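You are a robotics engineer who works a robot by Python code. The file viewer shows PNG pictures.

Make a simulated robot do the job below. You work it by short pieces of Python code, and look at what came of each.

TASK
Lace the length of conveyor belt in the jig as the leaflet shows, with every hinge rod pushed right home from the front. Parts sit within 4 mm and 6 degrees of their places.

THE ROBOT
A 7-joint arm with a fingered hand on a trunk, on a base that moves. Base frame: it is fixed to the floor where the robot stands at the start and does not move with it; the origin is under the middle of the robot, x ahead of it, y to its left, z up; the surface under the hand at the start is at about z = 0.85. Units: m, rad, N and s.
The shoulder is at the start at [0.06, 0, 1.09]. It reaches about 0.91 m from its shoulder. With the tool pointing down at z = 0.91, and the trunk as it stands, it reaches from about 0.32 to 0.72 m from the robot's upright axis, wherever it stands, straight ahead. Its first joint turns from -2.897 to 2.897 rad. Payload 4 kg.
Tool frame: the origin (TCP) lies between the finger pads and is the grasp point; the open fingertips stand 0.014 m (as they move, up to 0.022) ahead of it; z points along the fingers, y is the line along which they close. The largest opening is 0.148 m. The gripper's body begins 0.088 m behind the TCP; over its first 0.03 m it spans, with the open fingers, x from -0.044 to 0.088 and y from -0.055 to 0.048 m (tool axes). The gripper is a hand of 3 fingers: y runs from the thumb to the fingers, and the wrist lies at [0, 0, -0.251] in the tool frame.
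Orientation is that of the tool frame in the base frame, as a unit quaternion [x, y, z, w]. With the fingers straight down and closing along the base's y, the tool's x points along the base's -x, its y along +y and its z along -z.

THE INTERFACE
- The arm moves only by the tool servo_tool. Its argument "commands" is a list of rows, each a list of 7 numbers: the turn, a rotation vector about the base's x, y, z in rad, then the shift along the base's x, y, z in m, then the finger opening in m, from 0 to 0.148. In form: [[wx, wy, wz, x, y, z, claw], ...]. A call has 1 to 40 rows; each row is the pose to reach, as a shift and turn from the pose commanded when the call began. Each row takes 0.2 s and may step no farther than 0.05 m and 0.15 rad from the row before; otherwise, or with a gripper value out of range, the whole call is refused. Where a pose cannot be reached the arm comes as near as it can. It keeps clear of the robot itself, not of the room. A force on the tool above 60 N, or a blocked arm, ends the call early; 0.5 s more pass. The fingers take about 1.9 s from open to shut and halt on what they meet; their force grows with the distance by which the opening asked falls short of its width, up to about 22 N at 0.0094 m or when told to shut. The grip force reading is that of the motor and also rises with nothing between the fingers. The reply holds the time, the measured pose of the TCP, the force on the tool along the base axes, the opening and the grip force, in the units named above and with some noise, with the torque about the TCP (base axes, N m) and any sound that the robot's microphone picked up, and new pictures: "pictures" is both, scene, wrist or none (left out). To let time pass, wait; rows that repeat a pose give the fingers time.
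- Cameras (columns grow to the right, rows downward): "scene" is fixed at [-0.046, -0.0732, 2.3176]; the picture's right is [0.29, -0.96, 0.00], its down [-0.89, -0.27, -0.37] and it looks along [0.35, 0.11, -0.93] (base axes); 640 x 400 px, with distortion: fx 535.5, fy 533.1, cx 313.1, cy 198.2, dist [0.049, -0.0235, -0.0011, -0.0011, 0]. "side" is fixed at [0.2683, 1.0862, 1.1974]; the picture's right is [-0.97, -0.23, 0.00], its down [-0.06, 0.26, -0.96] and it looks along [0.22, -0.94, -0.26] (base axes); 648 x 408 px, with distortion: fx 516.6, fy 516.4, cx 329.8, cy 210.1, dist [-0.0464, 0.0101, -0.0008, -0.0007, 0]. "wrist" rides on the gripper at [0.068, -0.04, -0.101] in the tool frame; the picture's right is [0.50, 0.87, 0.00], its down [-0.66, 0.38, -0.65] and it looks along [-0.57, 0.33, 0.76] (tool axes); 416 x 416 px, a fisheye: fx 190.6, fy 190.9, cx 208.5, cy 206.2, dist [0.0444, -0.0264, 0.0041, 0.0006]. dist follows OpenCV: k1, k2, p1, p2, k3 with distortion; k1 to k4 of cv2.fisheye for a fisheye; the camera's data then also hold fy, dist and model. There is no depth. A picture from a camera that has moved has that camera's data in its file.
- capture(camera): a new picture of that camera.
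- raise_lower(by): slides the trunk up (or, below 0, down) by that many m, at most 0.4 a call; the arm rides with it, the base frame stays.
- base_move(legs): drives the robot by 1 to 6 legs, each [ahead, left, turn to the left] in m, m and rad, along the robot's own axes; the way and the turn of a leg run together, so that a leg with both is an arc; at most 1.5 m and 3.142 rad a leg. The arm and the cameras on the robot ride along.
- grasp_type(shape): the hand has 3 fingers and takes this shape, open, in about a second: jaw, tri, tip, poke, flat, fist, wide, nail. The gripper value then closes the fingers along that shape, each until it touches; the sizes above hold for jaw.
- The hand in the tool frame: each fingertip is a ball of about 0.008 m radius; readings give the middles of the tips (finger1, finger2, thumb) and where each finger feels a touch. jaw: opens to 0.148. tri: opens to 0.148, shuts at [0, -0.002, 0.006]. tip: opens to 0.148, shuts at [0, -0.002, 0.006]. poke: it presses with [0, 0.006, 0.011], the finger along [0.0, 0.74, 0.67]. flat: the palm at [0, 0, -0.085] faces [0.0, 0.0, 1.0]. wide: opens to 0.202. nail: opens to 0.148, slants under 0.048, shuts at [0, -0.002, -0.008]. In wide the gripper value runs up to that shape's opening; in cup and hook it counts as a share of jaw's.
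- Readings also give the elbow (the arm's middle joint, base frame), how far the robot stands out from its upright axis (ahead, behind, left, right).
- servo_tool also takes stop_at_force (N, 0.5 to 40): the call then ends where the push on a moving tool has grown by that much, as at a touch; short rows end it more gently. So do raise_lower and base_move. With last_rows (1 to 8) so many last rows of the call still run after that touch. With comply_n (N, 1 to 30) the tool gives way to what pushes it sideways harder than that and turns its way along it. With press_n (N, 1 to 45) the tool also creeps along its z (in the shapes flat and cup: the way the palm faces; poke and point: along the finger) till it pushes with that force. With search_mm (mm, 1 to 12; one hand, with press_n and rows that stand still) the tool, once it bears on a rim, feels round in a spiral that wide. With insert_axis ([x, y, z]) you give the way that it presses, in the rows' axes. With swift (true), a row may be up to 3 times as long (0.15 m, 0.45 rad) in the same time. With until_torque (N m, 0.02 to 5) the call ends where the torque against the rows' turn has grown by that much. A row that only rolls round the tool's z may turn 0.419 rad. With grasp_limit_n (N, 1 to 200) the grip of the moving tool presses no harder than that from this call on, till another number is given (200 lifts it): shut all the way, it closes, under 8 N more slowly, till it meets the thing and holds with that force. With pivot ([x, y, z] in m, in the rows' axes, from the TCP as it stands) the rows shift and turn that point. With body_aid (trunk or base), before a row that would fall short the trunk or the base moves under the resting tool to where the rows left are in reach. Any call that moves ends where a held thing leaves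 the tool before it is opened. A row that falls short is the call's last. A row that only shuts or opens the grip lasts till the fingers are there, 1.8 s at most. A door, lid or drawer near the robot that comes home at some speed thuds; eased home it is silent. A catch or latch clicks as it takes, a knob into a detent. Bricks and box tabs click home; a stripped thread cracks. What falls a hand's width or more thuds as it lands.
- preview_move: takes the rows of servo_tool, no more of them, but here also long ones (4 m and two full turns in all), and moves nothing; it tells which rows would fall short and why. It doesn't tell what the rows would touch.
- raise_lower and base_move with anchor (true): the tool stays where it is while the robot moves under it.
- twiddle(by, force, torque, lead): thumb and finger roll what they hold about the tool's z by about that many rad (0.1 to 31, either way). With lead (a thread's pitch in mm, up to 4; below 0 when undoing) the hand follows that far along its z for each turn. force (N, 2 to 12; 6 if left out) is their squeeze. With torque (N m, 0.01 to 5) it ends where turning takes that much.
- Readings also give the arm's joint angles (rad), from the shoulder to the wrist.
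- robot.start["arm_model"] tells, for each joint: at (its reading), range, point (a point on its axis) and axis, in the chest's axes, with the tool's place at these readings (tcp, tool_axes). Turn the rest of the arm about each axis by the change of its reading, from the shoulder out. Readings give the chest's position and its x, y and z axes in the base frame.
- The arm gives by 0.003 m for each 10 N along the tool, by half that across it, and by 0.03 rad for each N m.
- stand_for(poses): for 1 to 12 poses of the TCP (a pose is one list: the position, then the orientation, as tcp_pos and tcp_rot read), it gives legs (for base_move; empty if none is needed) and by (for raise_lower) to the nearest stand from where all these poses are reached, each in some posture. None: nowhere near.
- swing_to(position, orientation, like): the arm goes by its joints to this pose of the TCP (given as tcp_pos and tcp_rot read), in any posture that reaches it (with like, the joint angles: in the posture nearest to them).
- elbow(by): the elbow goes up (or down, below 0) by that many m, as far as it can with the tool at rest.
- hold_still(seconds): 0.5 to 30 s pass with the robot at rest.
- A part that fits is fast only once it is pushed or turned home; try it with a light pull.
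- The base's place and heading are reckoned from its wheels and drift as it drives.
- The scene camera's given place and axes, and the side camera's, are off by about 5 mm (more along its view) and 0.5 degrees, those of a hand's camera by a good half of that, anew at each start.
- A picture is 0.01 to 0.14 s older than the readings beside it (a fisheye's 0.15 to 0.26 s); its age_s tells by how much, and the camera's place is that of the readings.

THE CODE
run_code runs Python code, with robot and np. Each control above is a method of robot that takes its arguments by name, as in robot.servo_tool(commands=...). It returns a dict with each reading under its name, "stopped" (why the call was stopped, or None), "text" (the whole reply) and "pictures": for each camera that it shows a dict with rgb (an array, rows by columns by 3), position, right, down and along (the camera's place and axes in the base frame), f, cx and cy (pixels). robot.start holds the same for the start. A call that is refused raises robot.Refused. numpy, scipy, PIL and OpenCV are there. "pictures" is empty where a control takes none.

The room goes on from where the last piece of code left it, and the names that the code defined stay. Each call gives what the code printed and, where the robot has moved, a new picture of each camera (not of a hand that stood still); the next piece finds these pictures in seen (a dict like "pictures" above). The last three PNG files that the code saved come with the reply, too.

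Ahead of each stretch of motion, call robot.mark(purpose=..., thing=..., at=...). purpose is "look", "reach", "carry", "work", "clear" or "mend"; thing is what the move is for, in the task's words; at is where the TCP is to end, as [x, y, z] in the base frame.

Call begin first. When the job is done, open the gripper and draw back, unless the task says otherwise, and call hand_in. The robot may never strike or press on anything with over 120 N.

Request:
begin()

```text
The code runs in /workdir/runs/start0.
time_s: 0.0
tcp_pos: [0.3871, 0.0839, 1.146]
tcp_rot: [0.001, 1.0, 0.0, 0.0]
contact_force: [0.4, 0.4, 0.1]
ft_torque: [-0.01, -0.03, 0.05]
gripper_width: 0.1481
grasp_force: 0.0
shape: jaw
fingertips: [[0.071, 0.0406, 0.0068], [-0.0713, 0.0417, 0.0057], [0.0004, -0.0823, 0.0058]]
joint angles: [-0.529, -0.072, -0.262, 1.841, -0.019, 1.368, -1.299]
elbow: [0.0721, 0.0011, 1.4284]
trunk travel left (down, up): [-0.525, 0.065]
robot x, y, heading: [0.0023, -0.0033, 0.001]
stands out: [0.47, 0.285, 0.328, 0.261]
chest position: [-0.0013, -0.0002, 1.0893]
chest axes: [[1.0, 0.0, 0.0], [0.0, 1.0, -0.0001], [0.0, 0.0001, 1.0]]
at 0 s; pictures: scene, wrist, side
```

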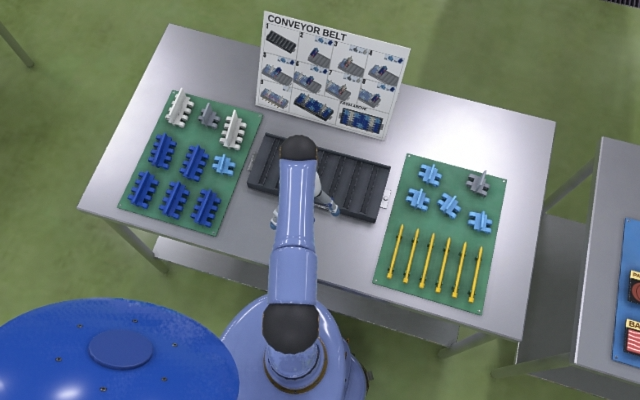

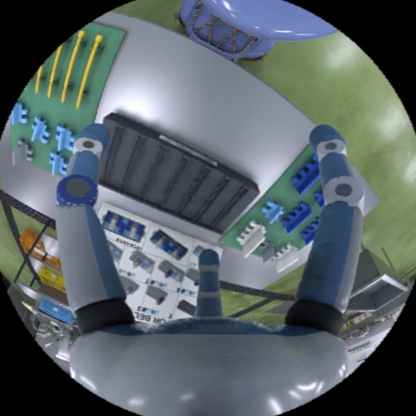

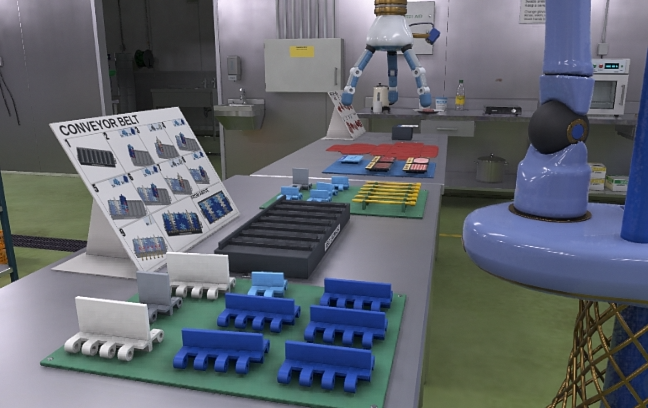

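```python
import cv2, os
from PIL import Image
print(robot.start.keys())
P=robot.start['pictures']
for k,v in P.items():
    print(k,{a:(b if a!='rgb' else b.shape) for a,b in v.items()})
print(robot.start['arm_model'])
def crop(img,box,s,name,interp=cv2.INTER_CUBIC):
    x0,y0,x1,y1=box
    c=cv2.resize(img[y0:y1,x0:x1],None,fx=s,fy=s,interpolation=interp)
    Image.fromarray(c).save(name)
crop(P['scene']['rgb'],(245,0,420,150),7,'a.png')
crop(P['side']['rgb'],(40,100,250,280),6,'b.png')
crop(P['wrist']['rgb'],(80,190,220,330),7,'c.png')
print(os.getcwd(), os.listdir('.'))
```

```text
dict_keys(['stopped', 'text', 'time_s', 'tcp_pos', 'tcp_rot', 'contact_force', 'ft_torque', 'gripper_width', 'grasp_force', 'shape', 'fingertips', 'joint angles', 'elbow', 'trunk travel left (down, up)', 'robot x, y, heading', 'stands out', 'chest position', 'chest axes', 'pictures', 'arm_model'])
scene {'position': array([-0.046 , -0.0732,  2.3176]), 'right': array([ 0.2893, -0.9572,  0.    ]), 'down': array([-0.8898, -0.2689, -0.3687]), 'along': array([ 0.353 ,  0.1067, -0.9295]), 'f': 535.5, 'cx': 313.1, 'cy': 198.2, 'fy': 533.1, 'dist': array([ 0.049 , -0.0235, -0.0011, -0.0011,  0.    ]), 'model': 'radial', 'age_s': 0.106, 'rgb': (400, 640, 3)}
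wrist {'position': array([0.3174, 0.0447, 1.2487]), 'right': array([-4.993e-01,  8.664e-01,  3.000e-04]), 'down': array([0.6554, 0.3775, 0.6543]), 'along': array([ 0.5667,  0.3269, -0.7563]), 'f': 190.6, 'cx': 208.5, 'cy': 206.2, 'fy': 190.9, 'dist': array([ 0.0444, -0.0264,  0.0041,  0.0006]), 'model': 'fisheye', 'age_s': 0.226, 'rgb': (416, 416, 3)}
side {'position': array([0.2683, 1.0862, 1.1974]), 'right': array([-0.9742, -0.2259,  0.    ]), 'down': array([-0.0593,  0.2558, -0.9649]), 'along': array([ 0.2179, -0.94  , -0.2625]), 'f': 516.6, 'cx': 329.8, 'cy': 210.1, 'fy': 516.4, 'dist': array([-0.0464,  0.0101, -0.0008, -0.0007,  0.    ]), 'model': 'radial', 'age_s': 0.056, 'rgb': (408, 648, 3)}
{'at': [-0.52936, -0.07103, -0.26162, 1.84202, -0.01868, 1.36834, -1.29852], 'range': [[-2.86234, 2.86234], [-1.46608, 2.05949], [-2.56563, 2.56563], [0.03491, 2.56563], [-2.86234, 2.86234], [-2.00713, 2.00713], [-3.00197, 3.00197]], 'point': [[0.06, -0.0001, -0.1617], [0.06, -0.0001, 0.0002], [0.0538, -0.0037, 0.1009], [0.0745, -0.0026, 0.3385], [0.1794, 0.026, 0.3534], [0.3869, 0.0839, 0.3092], [0.3869, 0.084, 0.2392]], 'axis': [[0.0, 0.0001, -1.0], [-0.5051, 0.8631, 0.0001], [-0.0613, -0.036, 0.9975], [-0.2653, 0.964, 0.0184], [0.9435, 0.2635, -0.2011], [-0.2689, 0.9632, 0.0001], [0.0, 0.0001, -1.0]], 'slides': [False, False, False, False, False, False, False], 'tcp': [0.3868, 0.084, 0.0585], 'tool_axes': [[-1.0, 0.0, 0.0], [0.0, 1.0, 0.0001], [0.0, 0.0001, -1.0]]}
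/workdir/runs/start0 ['now.json', '.link', '.new', 'a.png', '.mark', 'c.png', '.shown', 'printed.txt', 'pics', 'b.png']
at 0 s; pictures: a.png, b.png, c.png
```

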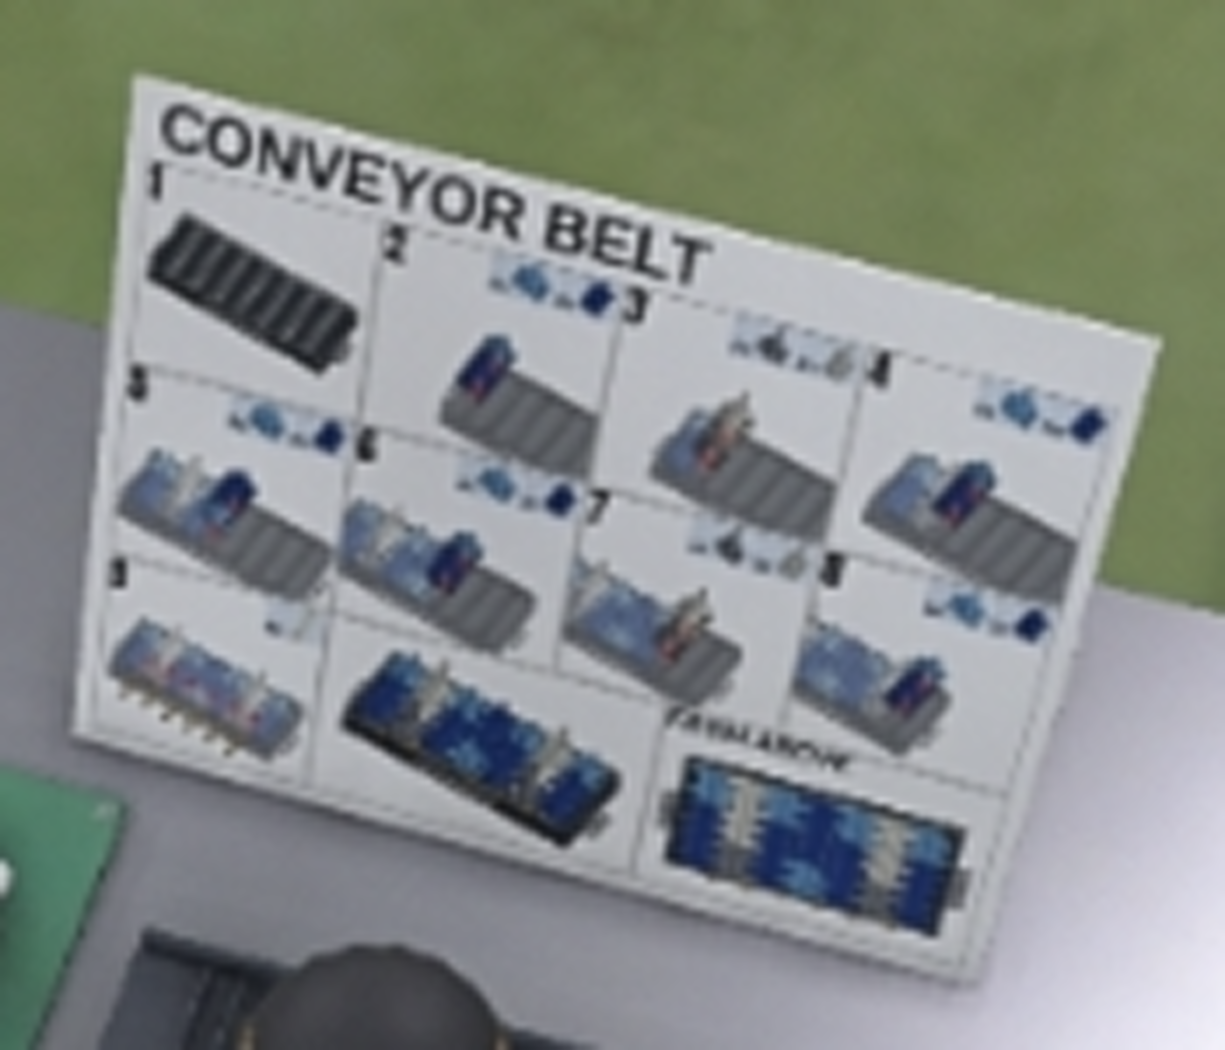

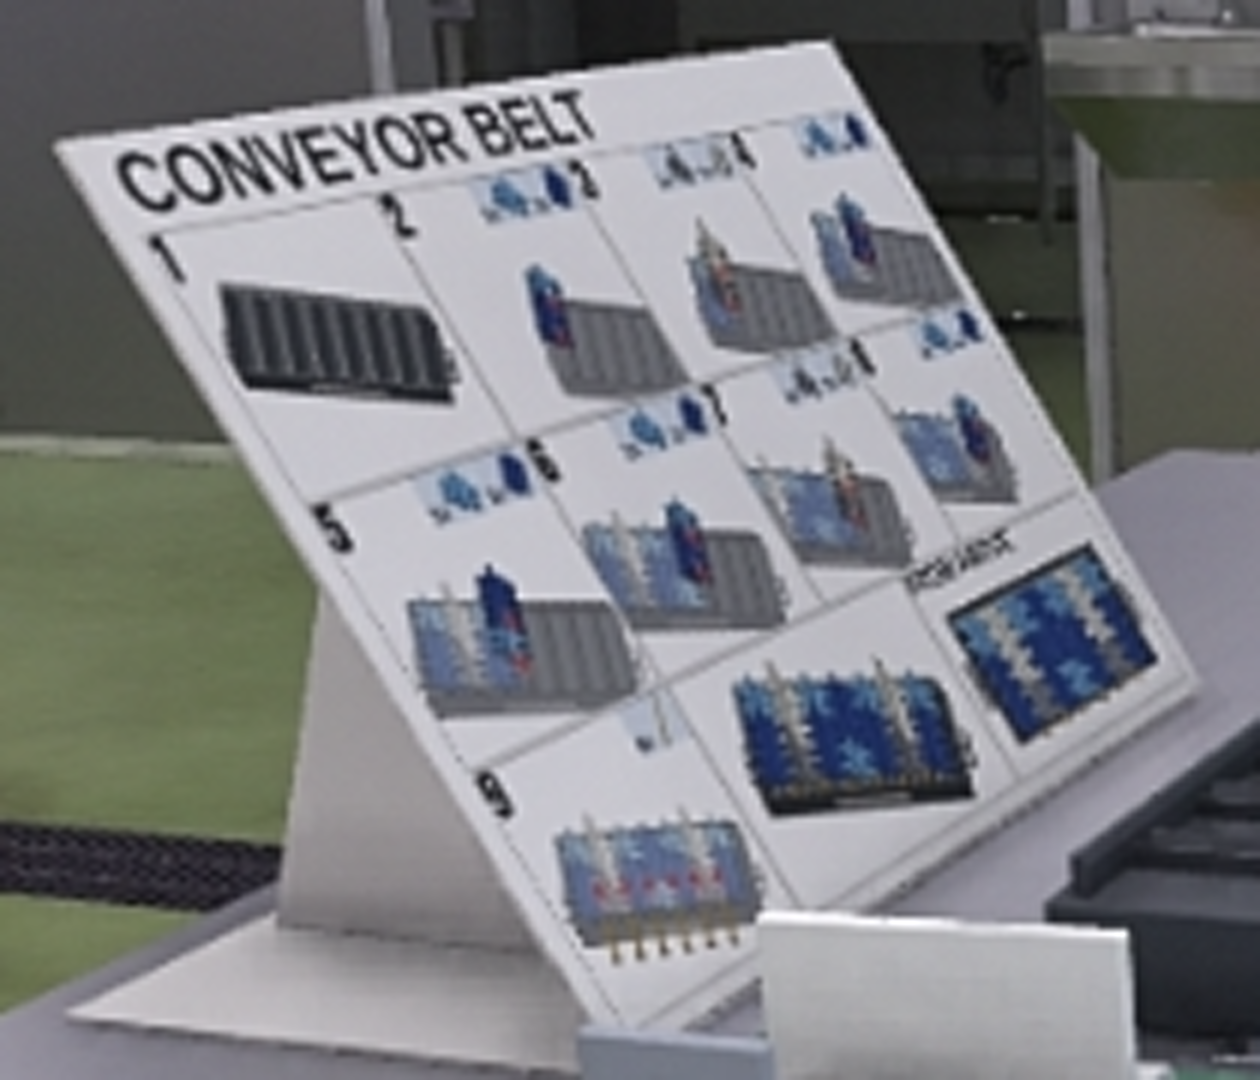

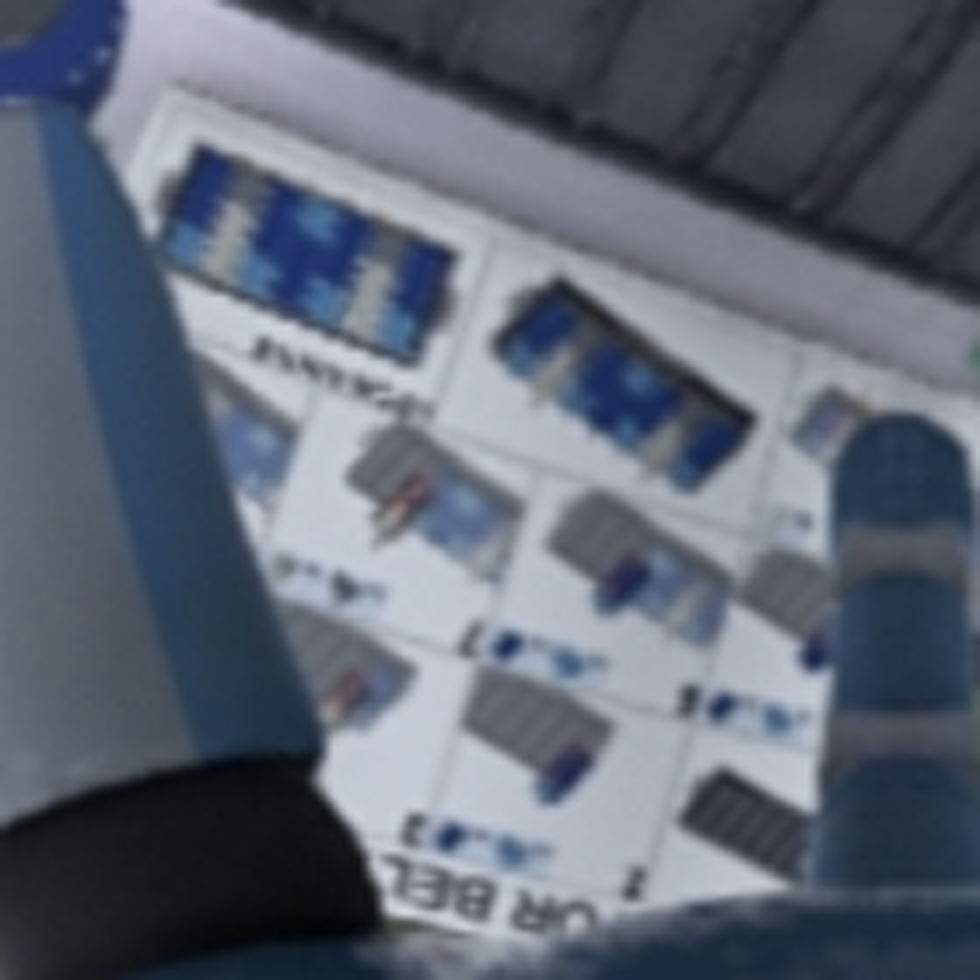

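```python
def avg(cam,n=10):
    ims=[];p=None
    for i in range(n):
        r=robot.capture(camera=cam)
        p=r['pictures'][cam]; ims.append(p['rgb'].astype(np.float32))
    p=dict(p); p['rgb']=np.clip(np.mean(ims,0),0,255).astype(np.uint8); p['f32']=np.mean(ims,0)
    return p
def proj(p,X):
    X=np.asarray(X,float); sh=X.shape[:-1]; X=X.reshape(-1,3)-p['position']
    x=X@p['right']; y=X@p['down']; z=X@p['along']
    d=p['dist']
    if p['model']=='fisheye':
        r=np.hypot(x,y); th=np.arctan2(r,z)
        td=th*(1+d[0]*th**2+d[1]*th**4+d[2]*th**6+d[3]*th**8)
        s=td/np.maximum(r,1e-12); u=x*s; v=y*s
    else:
        x=x/z;y=y/z;r2=x*x+y*y
        k=1+d[0]*r2+d[1]*r2**2+d[4]*r2**3
        u=x*k+2*d[2]*x*y+d[3]*(r2+2*x*x); v=y*k+d[2]*(r2+2*y*y)+2*d[3]*x*y
    return np.stack([u*p['f']+p['cx'],v*p['fy']+p['cy']],-1).reshape(sh+(2,))
def ray(p,uv):
    uv=np.asarray(uv,float).reshape(-1,1,2)
    K=np.array([[p['f'],0,p['cx']],[0,p['fy'],p['cy']],[0,0,1]])
    if p['model']=='fisheye':
        a=(uv[:,0,0]-p['cx'])/p['f']; b=(uv[:,0,1]-p['cy'])/p['fy']; td=np.hypot(a,b); th=td.copy(); d=p['dist']
        for i in range(30): th=td/(1+d[0]*th**2+d[1]*th**4+d[2]*th**6+d[3]*th**8)
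        s=np.sin(th)/np.maximum(td,1e-12); D=np.stack([a*s,b*s,np.cos(th)],-1)
    else:
        n=cv2.undistortPoints(uv,K,np.array(p['dist'])).reshape(-1,2); D=np.c_[n,np.ones(len(n))]
    W=D@np.array([p['right'],p['down'],p['along']])
    return W/np.linalg.norm(W,axis=1,keepdims=True)
def onz(p,uv,z):
    d=ray(p,uv); t=(z-p['position'][2])/d[:,2]
    return p['position']+d*t[:,None]
def tri(obs):
    A=np.zeros((3,3));b=np.zeros(3)
    for p,uv in obs:
        d=ray(p,uv)[0]; M=np.eye(3)-np.outer(d,d); A+=M; b+=M@p['position']
    X=np.linalg.solve(A,b)
    return X,[np.round(proj(p,X)-np.array(uv),1) for p,uv in obs]
def ortho(p,z,xr,yr,res=0.0005,interp=cv2.INTER_CUBIC):
    # picture: up=+x, left=+y
    xs=np.arange(xr[1],xr[0],-res); ys=np.arange(yr[1],yr[0],-res)
    Y,X=np.meshgrid(ys,xs); uv=proj(p,np.stack([X,Y,np.full_like(X,z)],-1)).astype(np.float32)
    return cv2.remap(p['rgb'],uv[...,0],uv[...,1],interp)
def grid(im,xr,yr,res,step=0.02):
    im=im.copy()
    for x in np.arange(np.ceil(xr[0]/step)*step,xr[1],step):
        r=int(round((xr[1]-x)/res)); cv2.line(im,(0,r),(12,r),(255,0,0),1); cv2.putText(im,'%.2f'%x,(14,r+4),0,0.4,(255,0,0),1)
    for y in np.arange(np.ceil(yr[0]/step)*step,yr[1],step):
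        c=int(round((yr[1]-y)/res)); cv2.line(im,(c,0),(c,12),(255,0,0),1); cv2.putText(im,'%.2f'%y,(c-16,24),0,0.4,(255,0,0),1)
    return im
S0=avg('scene',12); D0=avg('side',12); W0=avg('wrist',12)
print(robot.capture(camera='scene')['text'])
def rect(p,pts,W=1400,H=1050):
    d=ray(p,pts); R=np.array([p['right'],p['down'],p['along']]); c=d@R.T; n=c[:,:2]/c[:,2:]
    Hm=cv2.getPerspectiveTransform(np.float32([[0,0],[W,0],[W,H],[0,H]]),np.float32(n))
    u,v=np.meshgrid(np.arange(W),np.arange(H)); q=np.stack([u,v,np.ones_like(u)],-1)@Hm.T
    q=q/q[...,2:]; uv=proj(p,q@R+p['position']).astype(np.float32)
    return cv2.remap(p['rgb'],uv[...,0],uv[...,1],cv2.INTER_LANCZOS4)
sc=np.array([[135,73],[1162,340],[975,985],[72,737]])/7+[245,0]-0.5
sd=np.array([[55,140],[832,38],[1200,690],[622,1050]])/6+[40,100]-0.5
Image.fromarray(rect(S0,sc)).save('a.png'); Image.fromarray(rect(D0,sd)).save('b.png')
for a,b in zip(sc,sd): print(tri([(S0,a),(D0,b)]))
Image.fromarray(grid(ortho(S0,0.86,(0.25,0.85),(-0.6,0.65),0.0007),(0.25,0.85),(-0.6,0.65),0.0007,0.05)).save('c.png')
```

```text
taken
(array([0.91414129, 0.36049077, 1.11481308]), [array([-0. , -0.2]), array([0.2, 0.1])])
(array([ 0.90832883, -0.06019699,  1.11415713]), [array([-0. , -0.4]), array([0.3, 0.2])])
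(array([ 0.7598999 , -0.05676723,  0.85208638]), [array([ 0. , -0.7]), array([0.8, 0.3])])
(array([0.76073238, 0.36206802, 0.85988509]), [array([-0.1, -0.9]), array([1.4, 0.7])])
at 0 s; pictures: a.png, b.png, c.png
```

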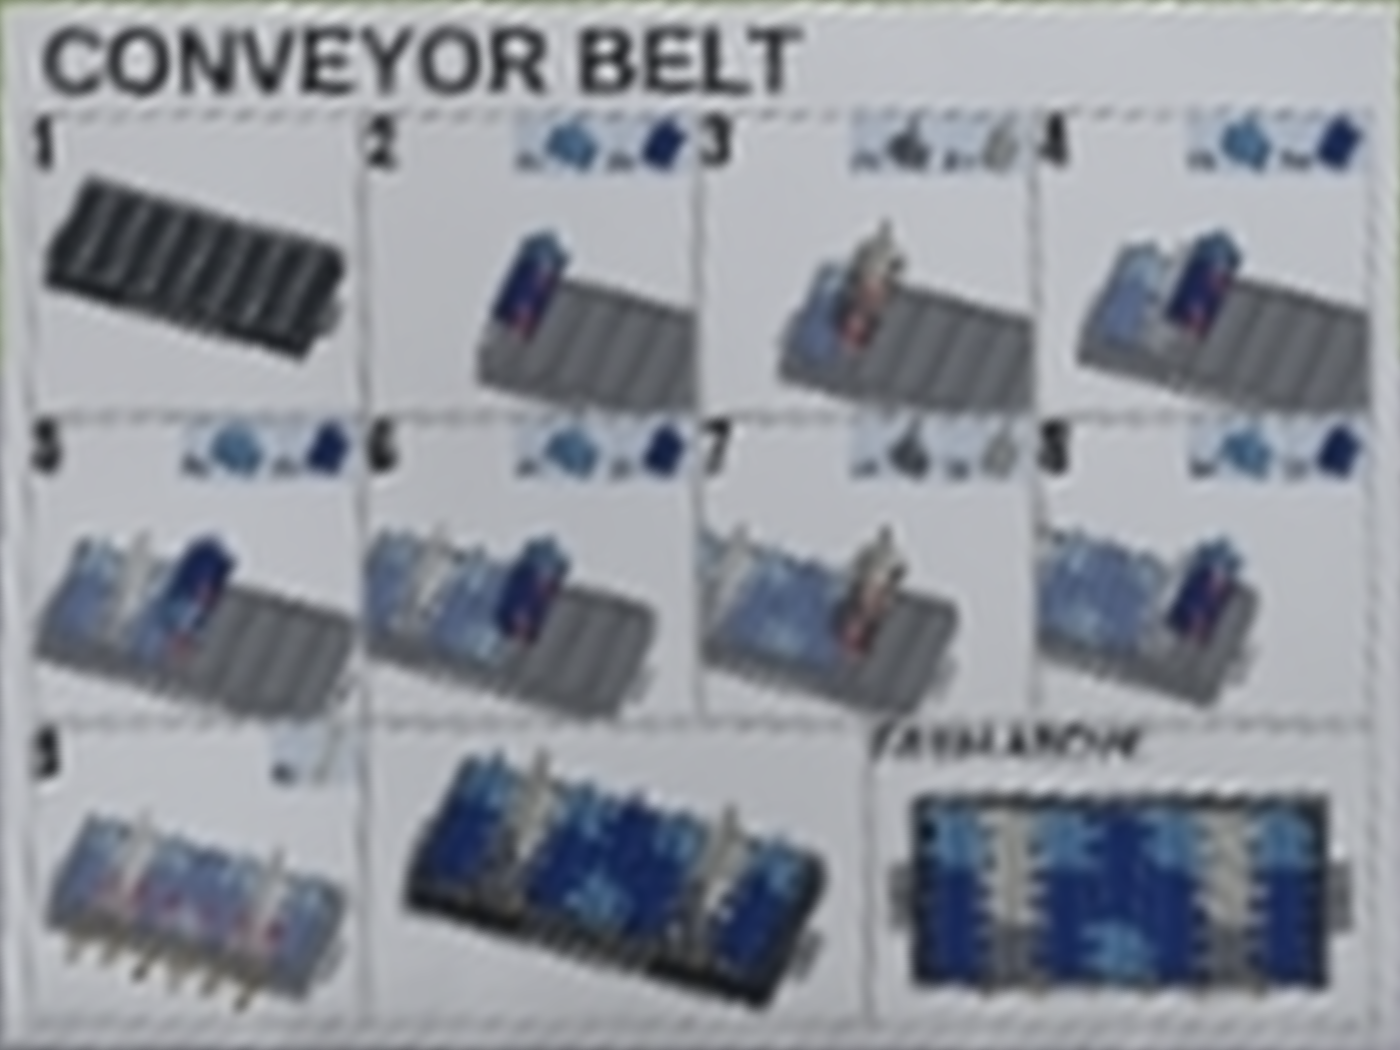

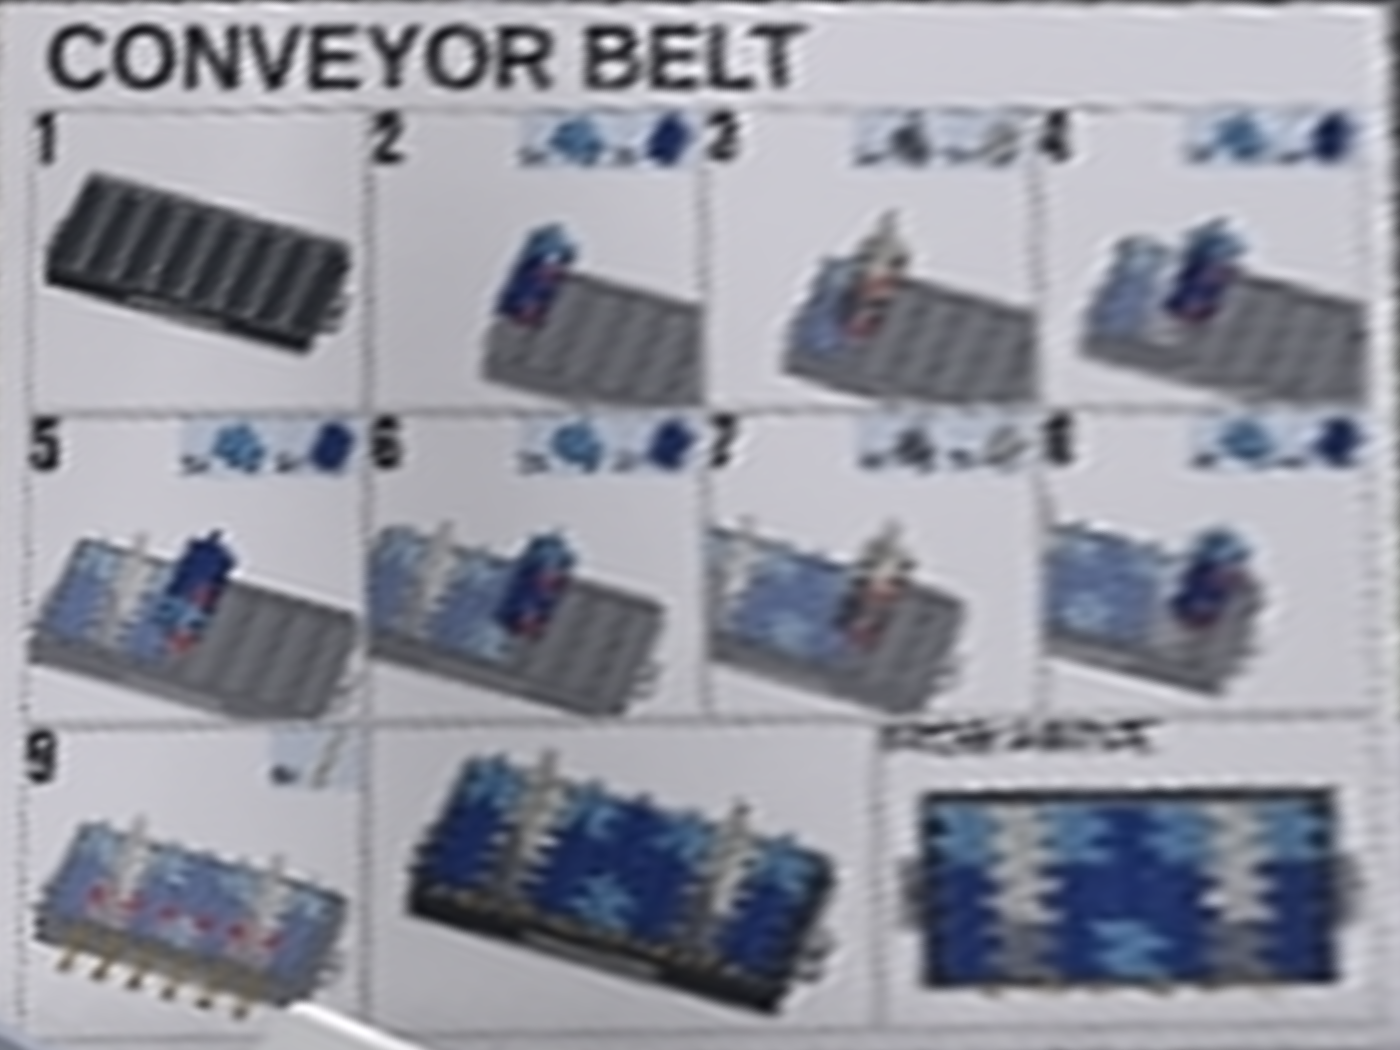

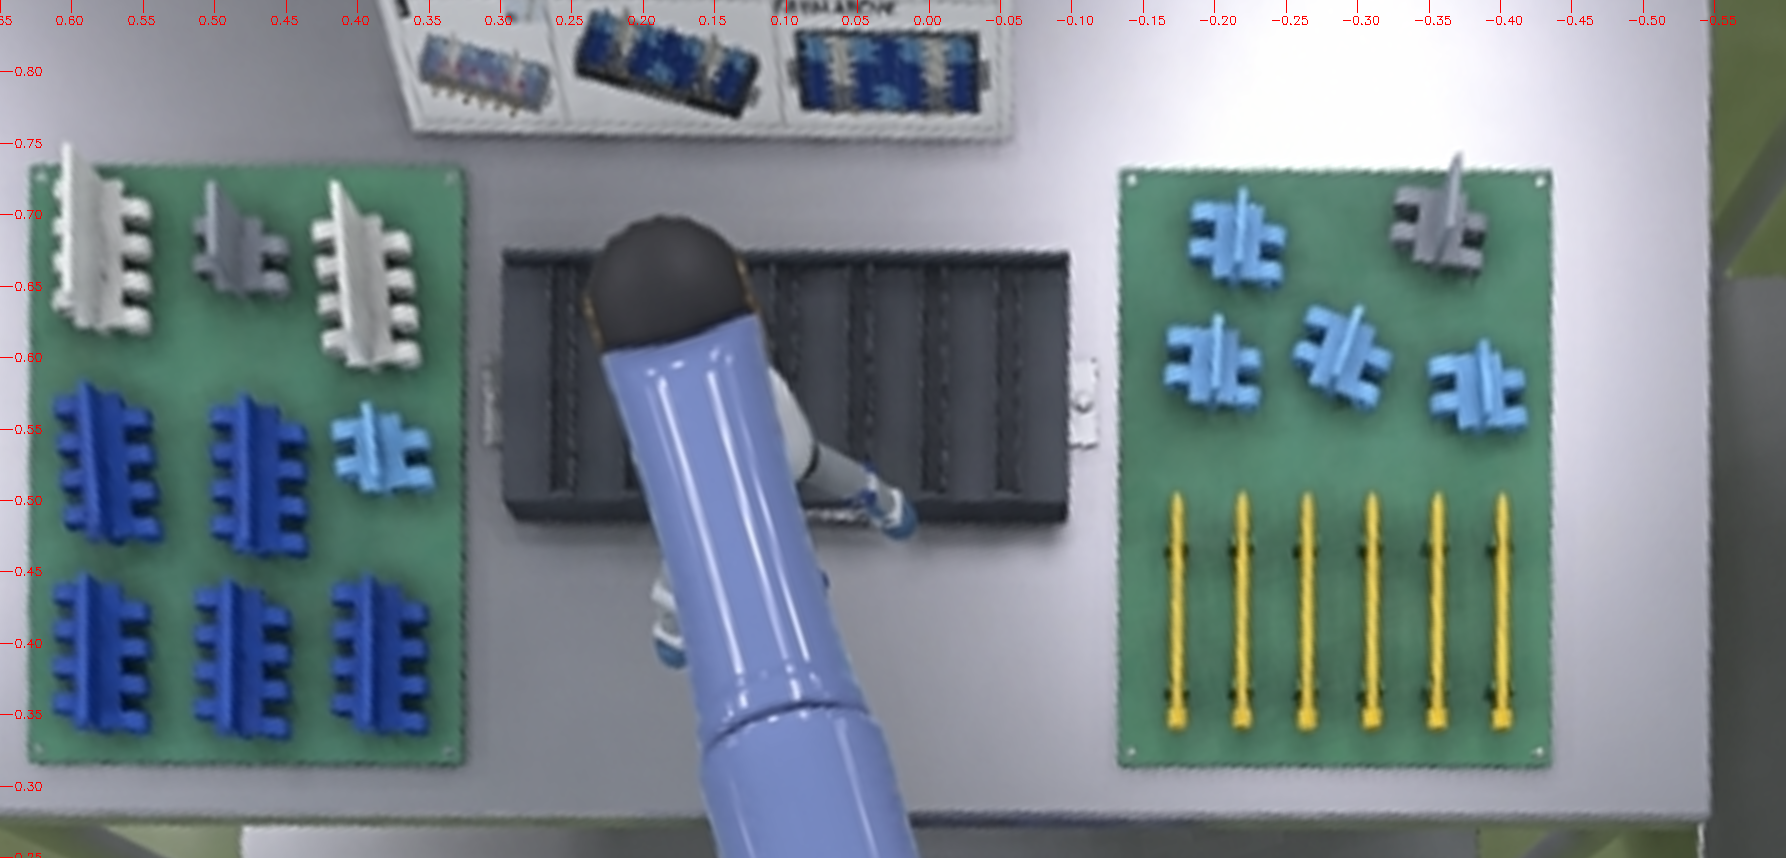

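```python
crop(D0['rgb'],(30,240,230,380),8,'a.png',cv2.INTER_LANCZOS4)
crop(D0['rgb'],(200,265,410,405),8,'b.png',cv2.INTER_LANCZOS4)
crop(D0['rgb'],(205,160,435,285),7,'c.png',cv2.INTER_LANCZOS4)
```

```text
at 0 s; pictures: a.png, b.png, c.png
```

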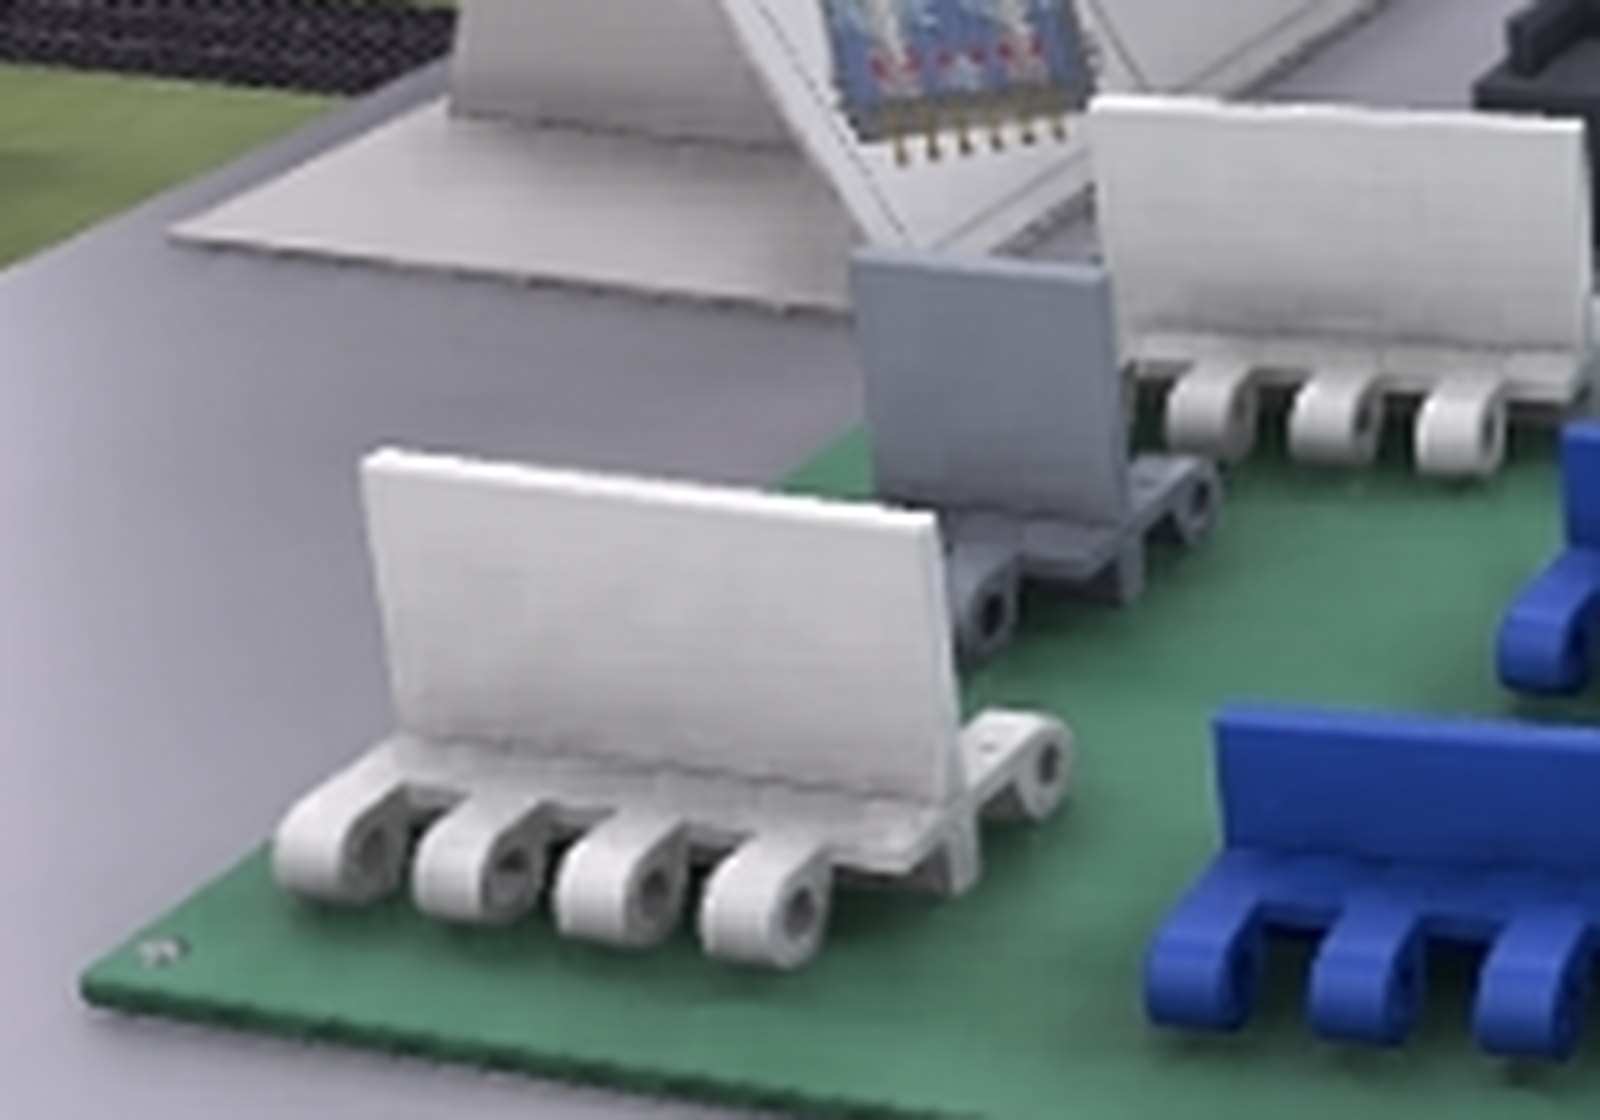

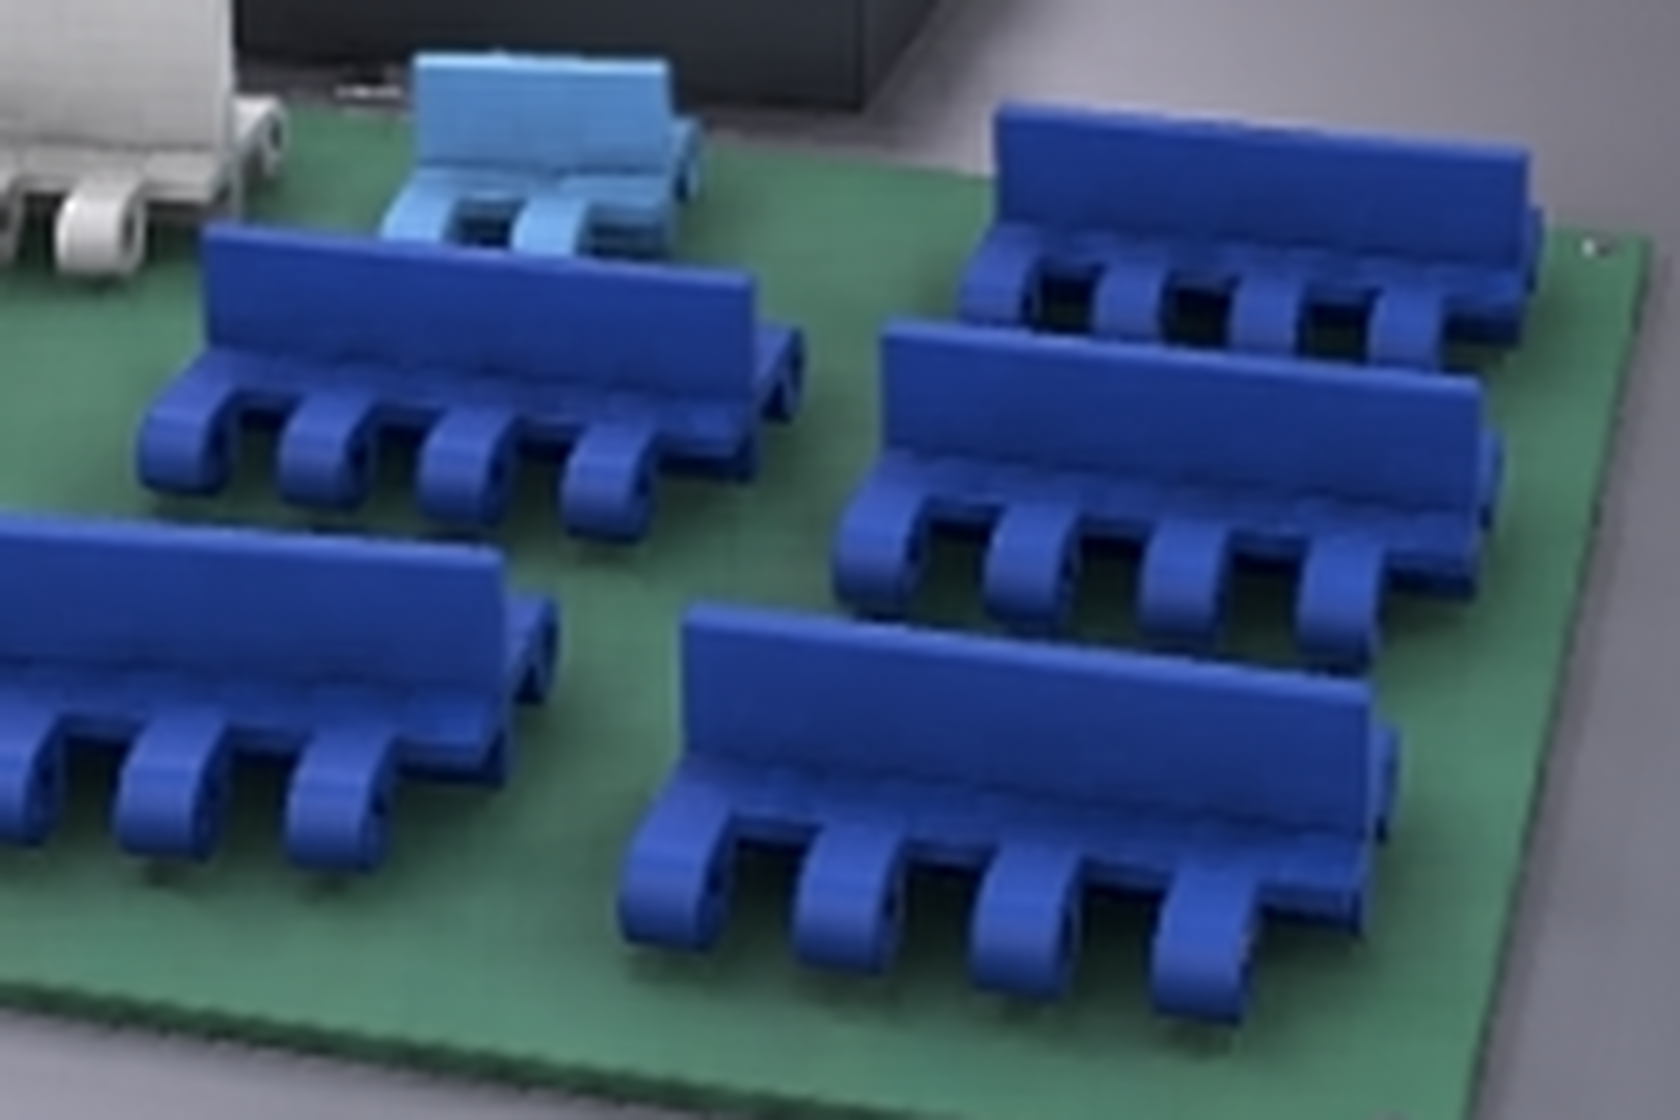

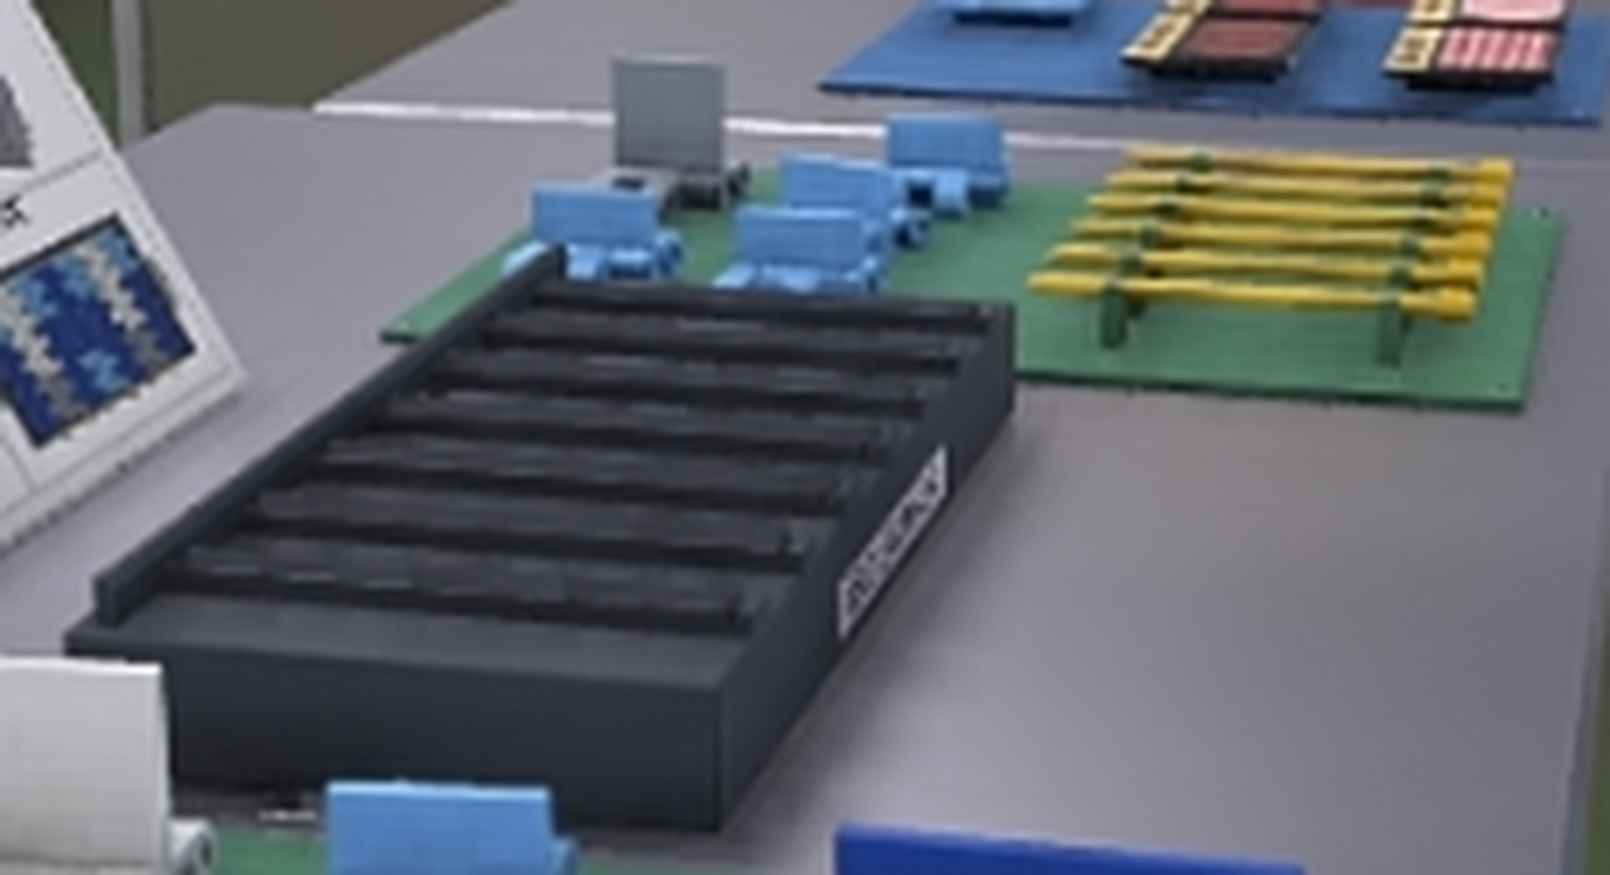

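```python
Image.fromarray(grid(ortho(W0,0.89,(0.44,0.72),(-0.15,0.35),0.0003,cv2.INTER_LANCZOS4),(0.44,0.72),(-0.15,0.35),0.0003,0.02)).save('a.png')
g=lambda im,gam=0.6:(255*(im/255.)**gam).astype(np.uint8)
crop(g(D0['f32']),(210,195,355,285),11,'b.png',cv2.INTER_LANCZOS4)
crop(D0['rgb'],(320,0,460,130),8,'c.png',cv2.INTER_LANCZOS4)
from scipy.spatial.transform import Rotation as Rot
R0=Rot.from_quat([0,1,0,0])
def Rt(yaw=0,pitch=0): # pitch>0: fingers point forward
    return Rot.from_euler('z',yaw)*Rot.from_euler('y',-pitch)*R0
print(Rt(0,0.4).as_matrix())
for pit in (0,0.2,0.3,0.4,0.5):
    q=list(Rt(0,pit).as_quat()); q0=list(R0.as_quat())
    poses=[[0.67,0.58,0.91]+q,[0.68,-0.36,0.91]+q,[0.52,0.575,0.89]+q0,[0.575,-0.385,0.89]+q0,[0.36,0.1,0.9]+q0]
    try: print(pit,robot.stand_for(poses=poses)['text'])
    except Exception as e: print(pit,e)
```

```text
[[-0.92106099  0.          0.38941834]
 [ 0.          1.          0.        ]
 [-0.38941834  0.         -0.92106099]]
0 legs: None
by: None
0.2 legs: None
by: None
0.3 legs: None
by: None
0.4 legs: None
by: None
0.5 legs: None
by: None
at 0 s; pictures: scene, wrist, side, a.png, b.png, c.png
```

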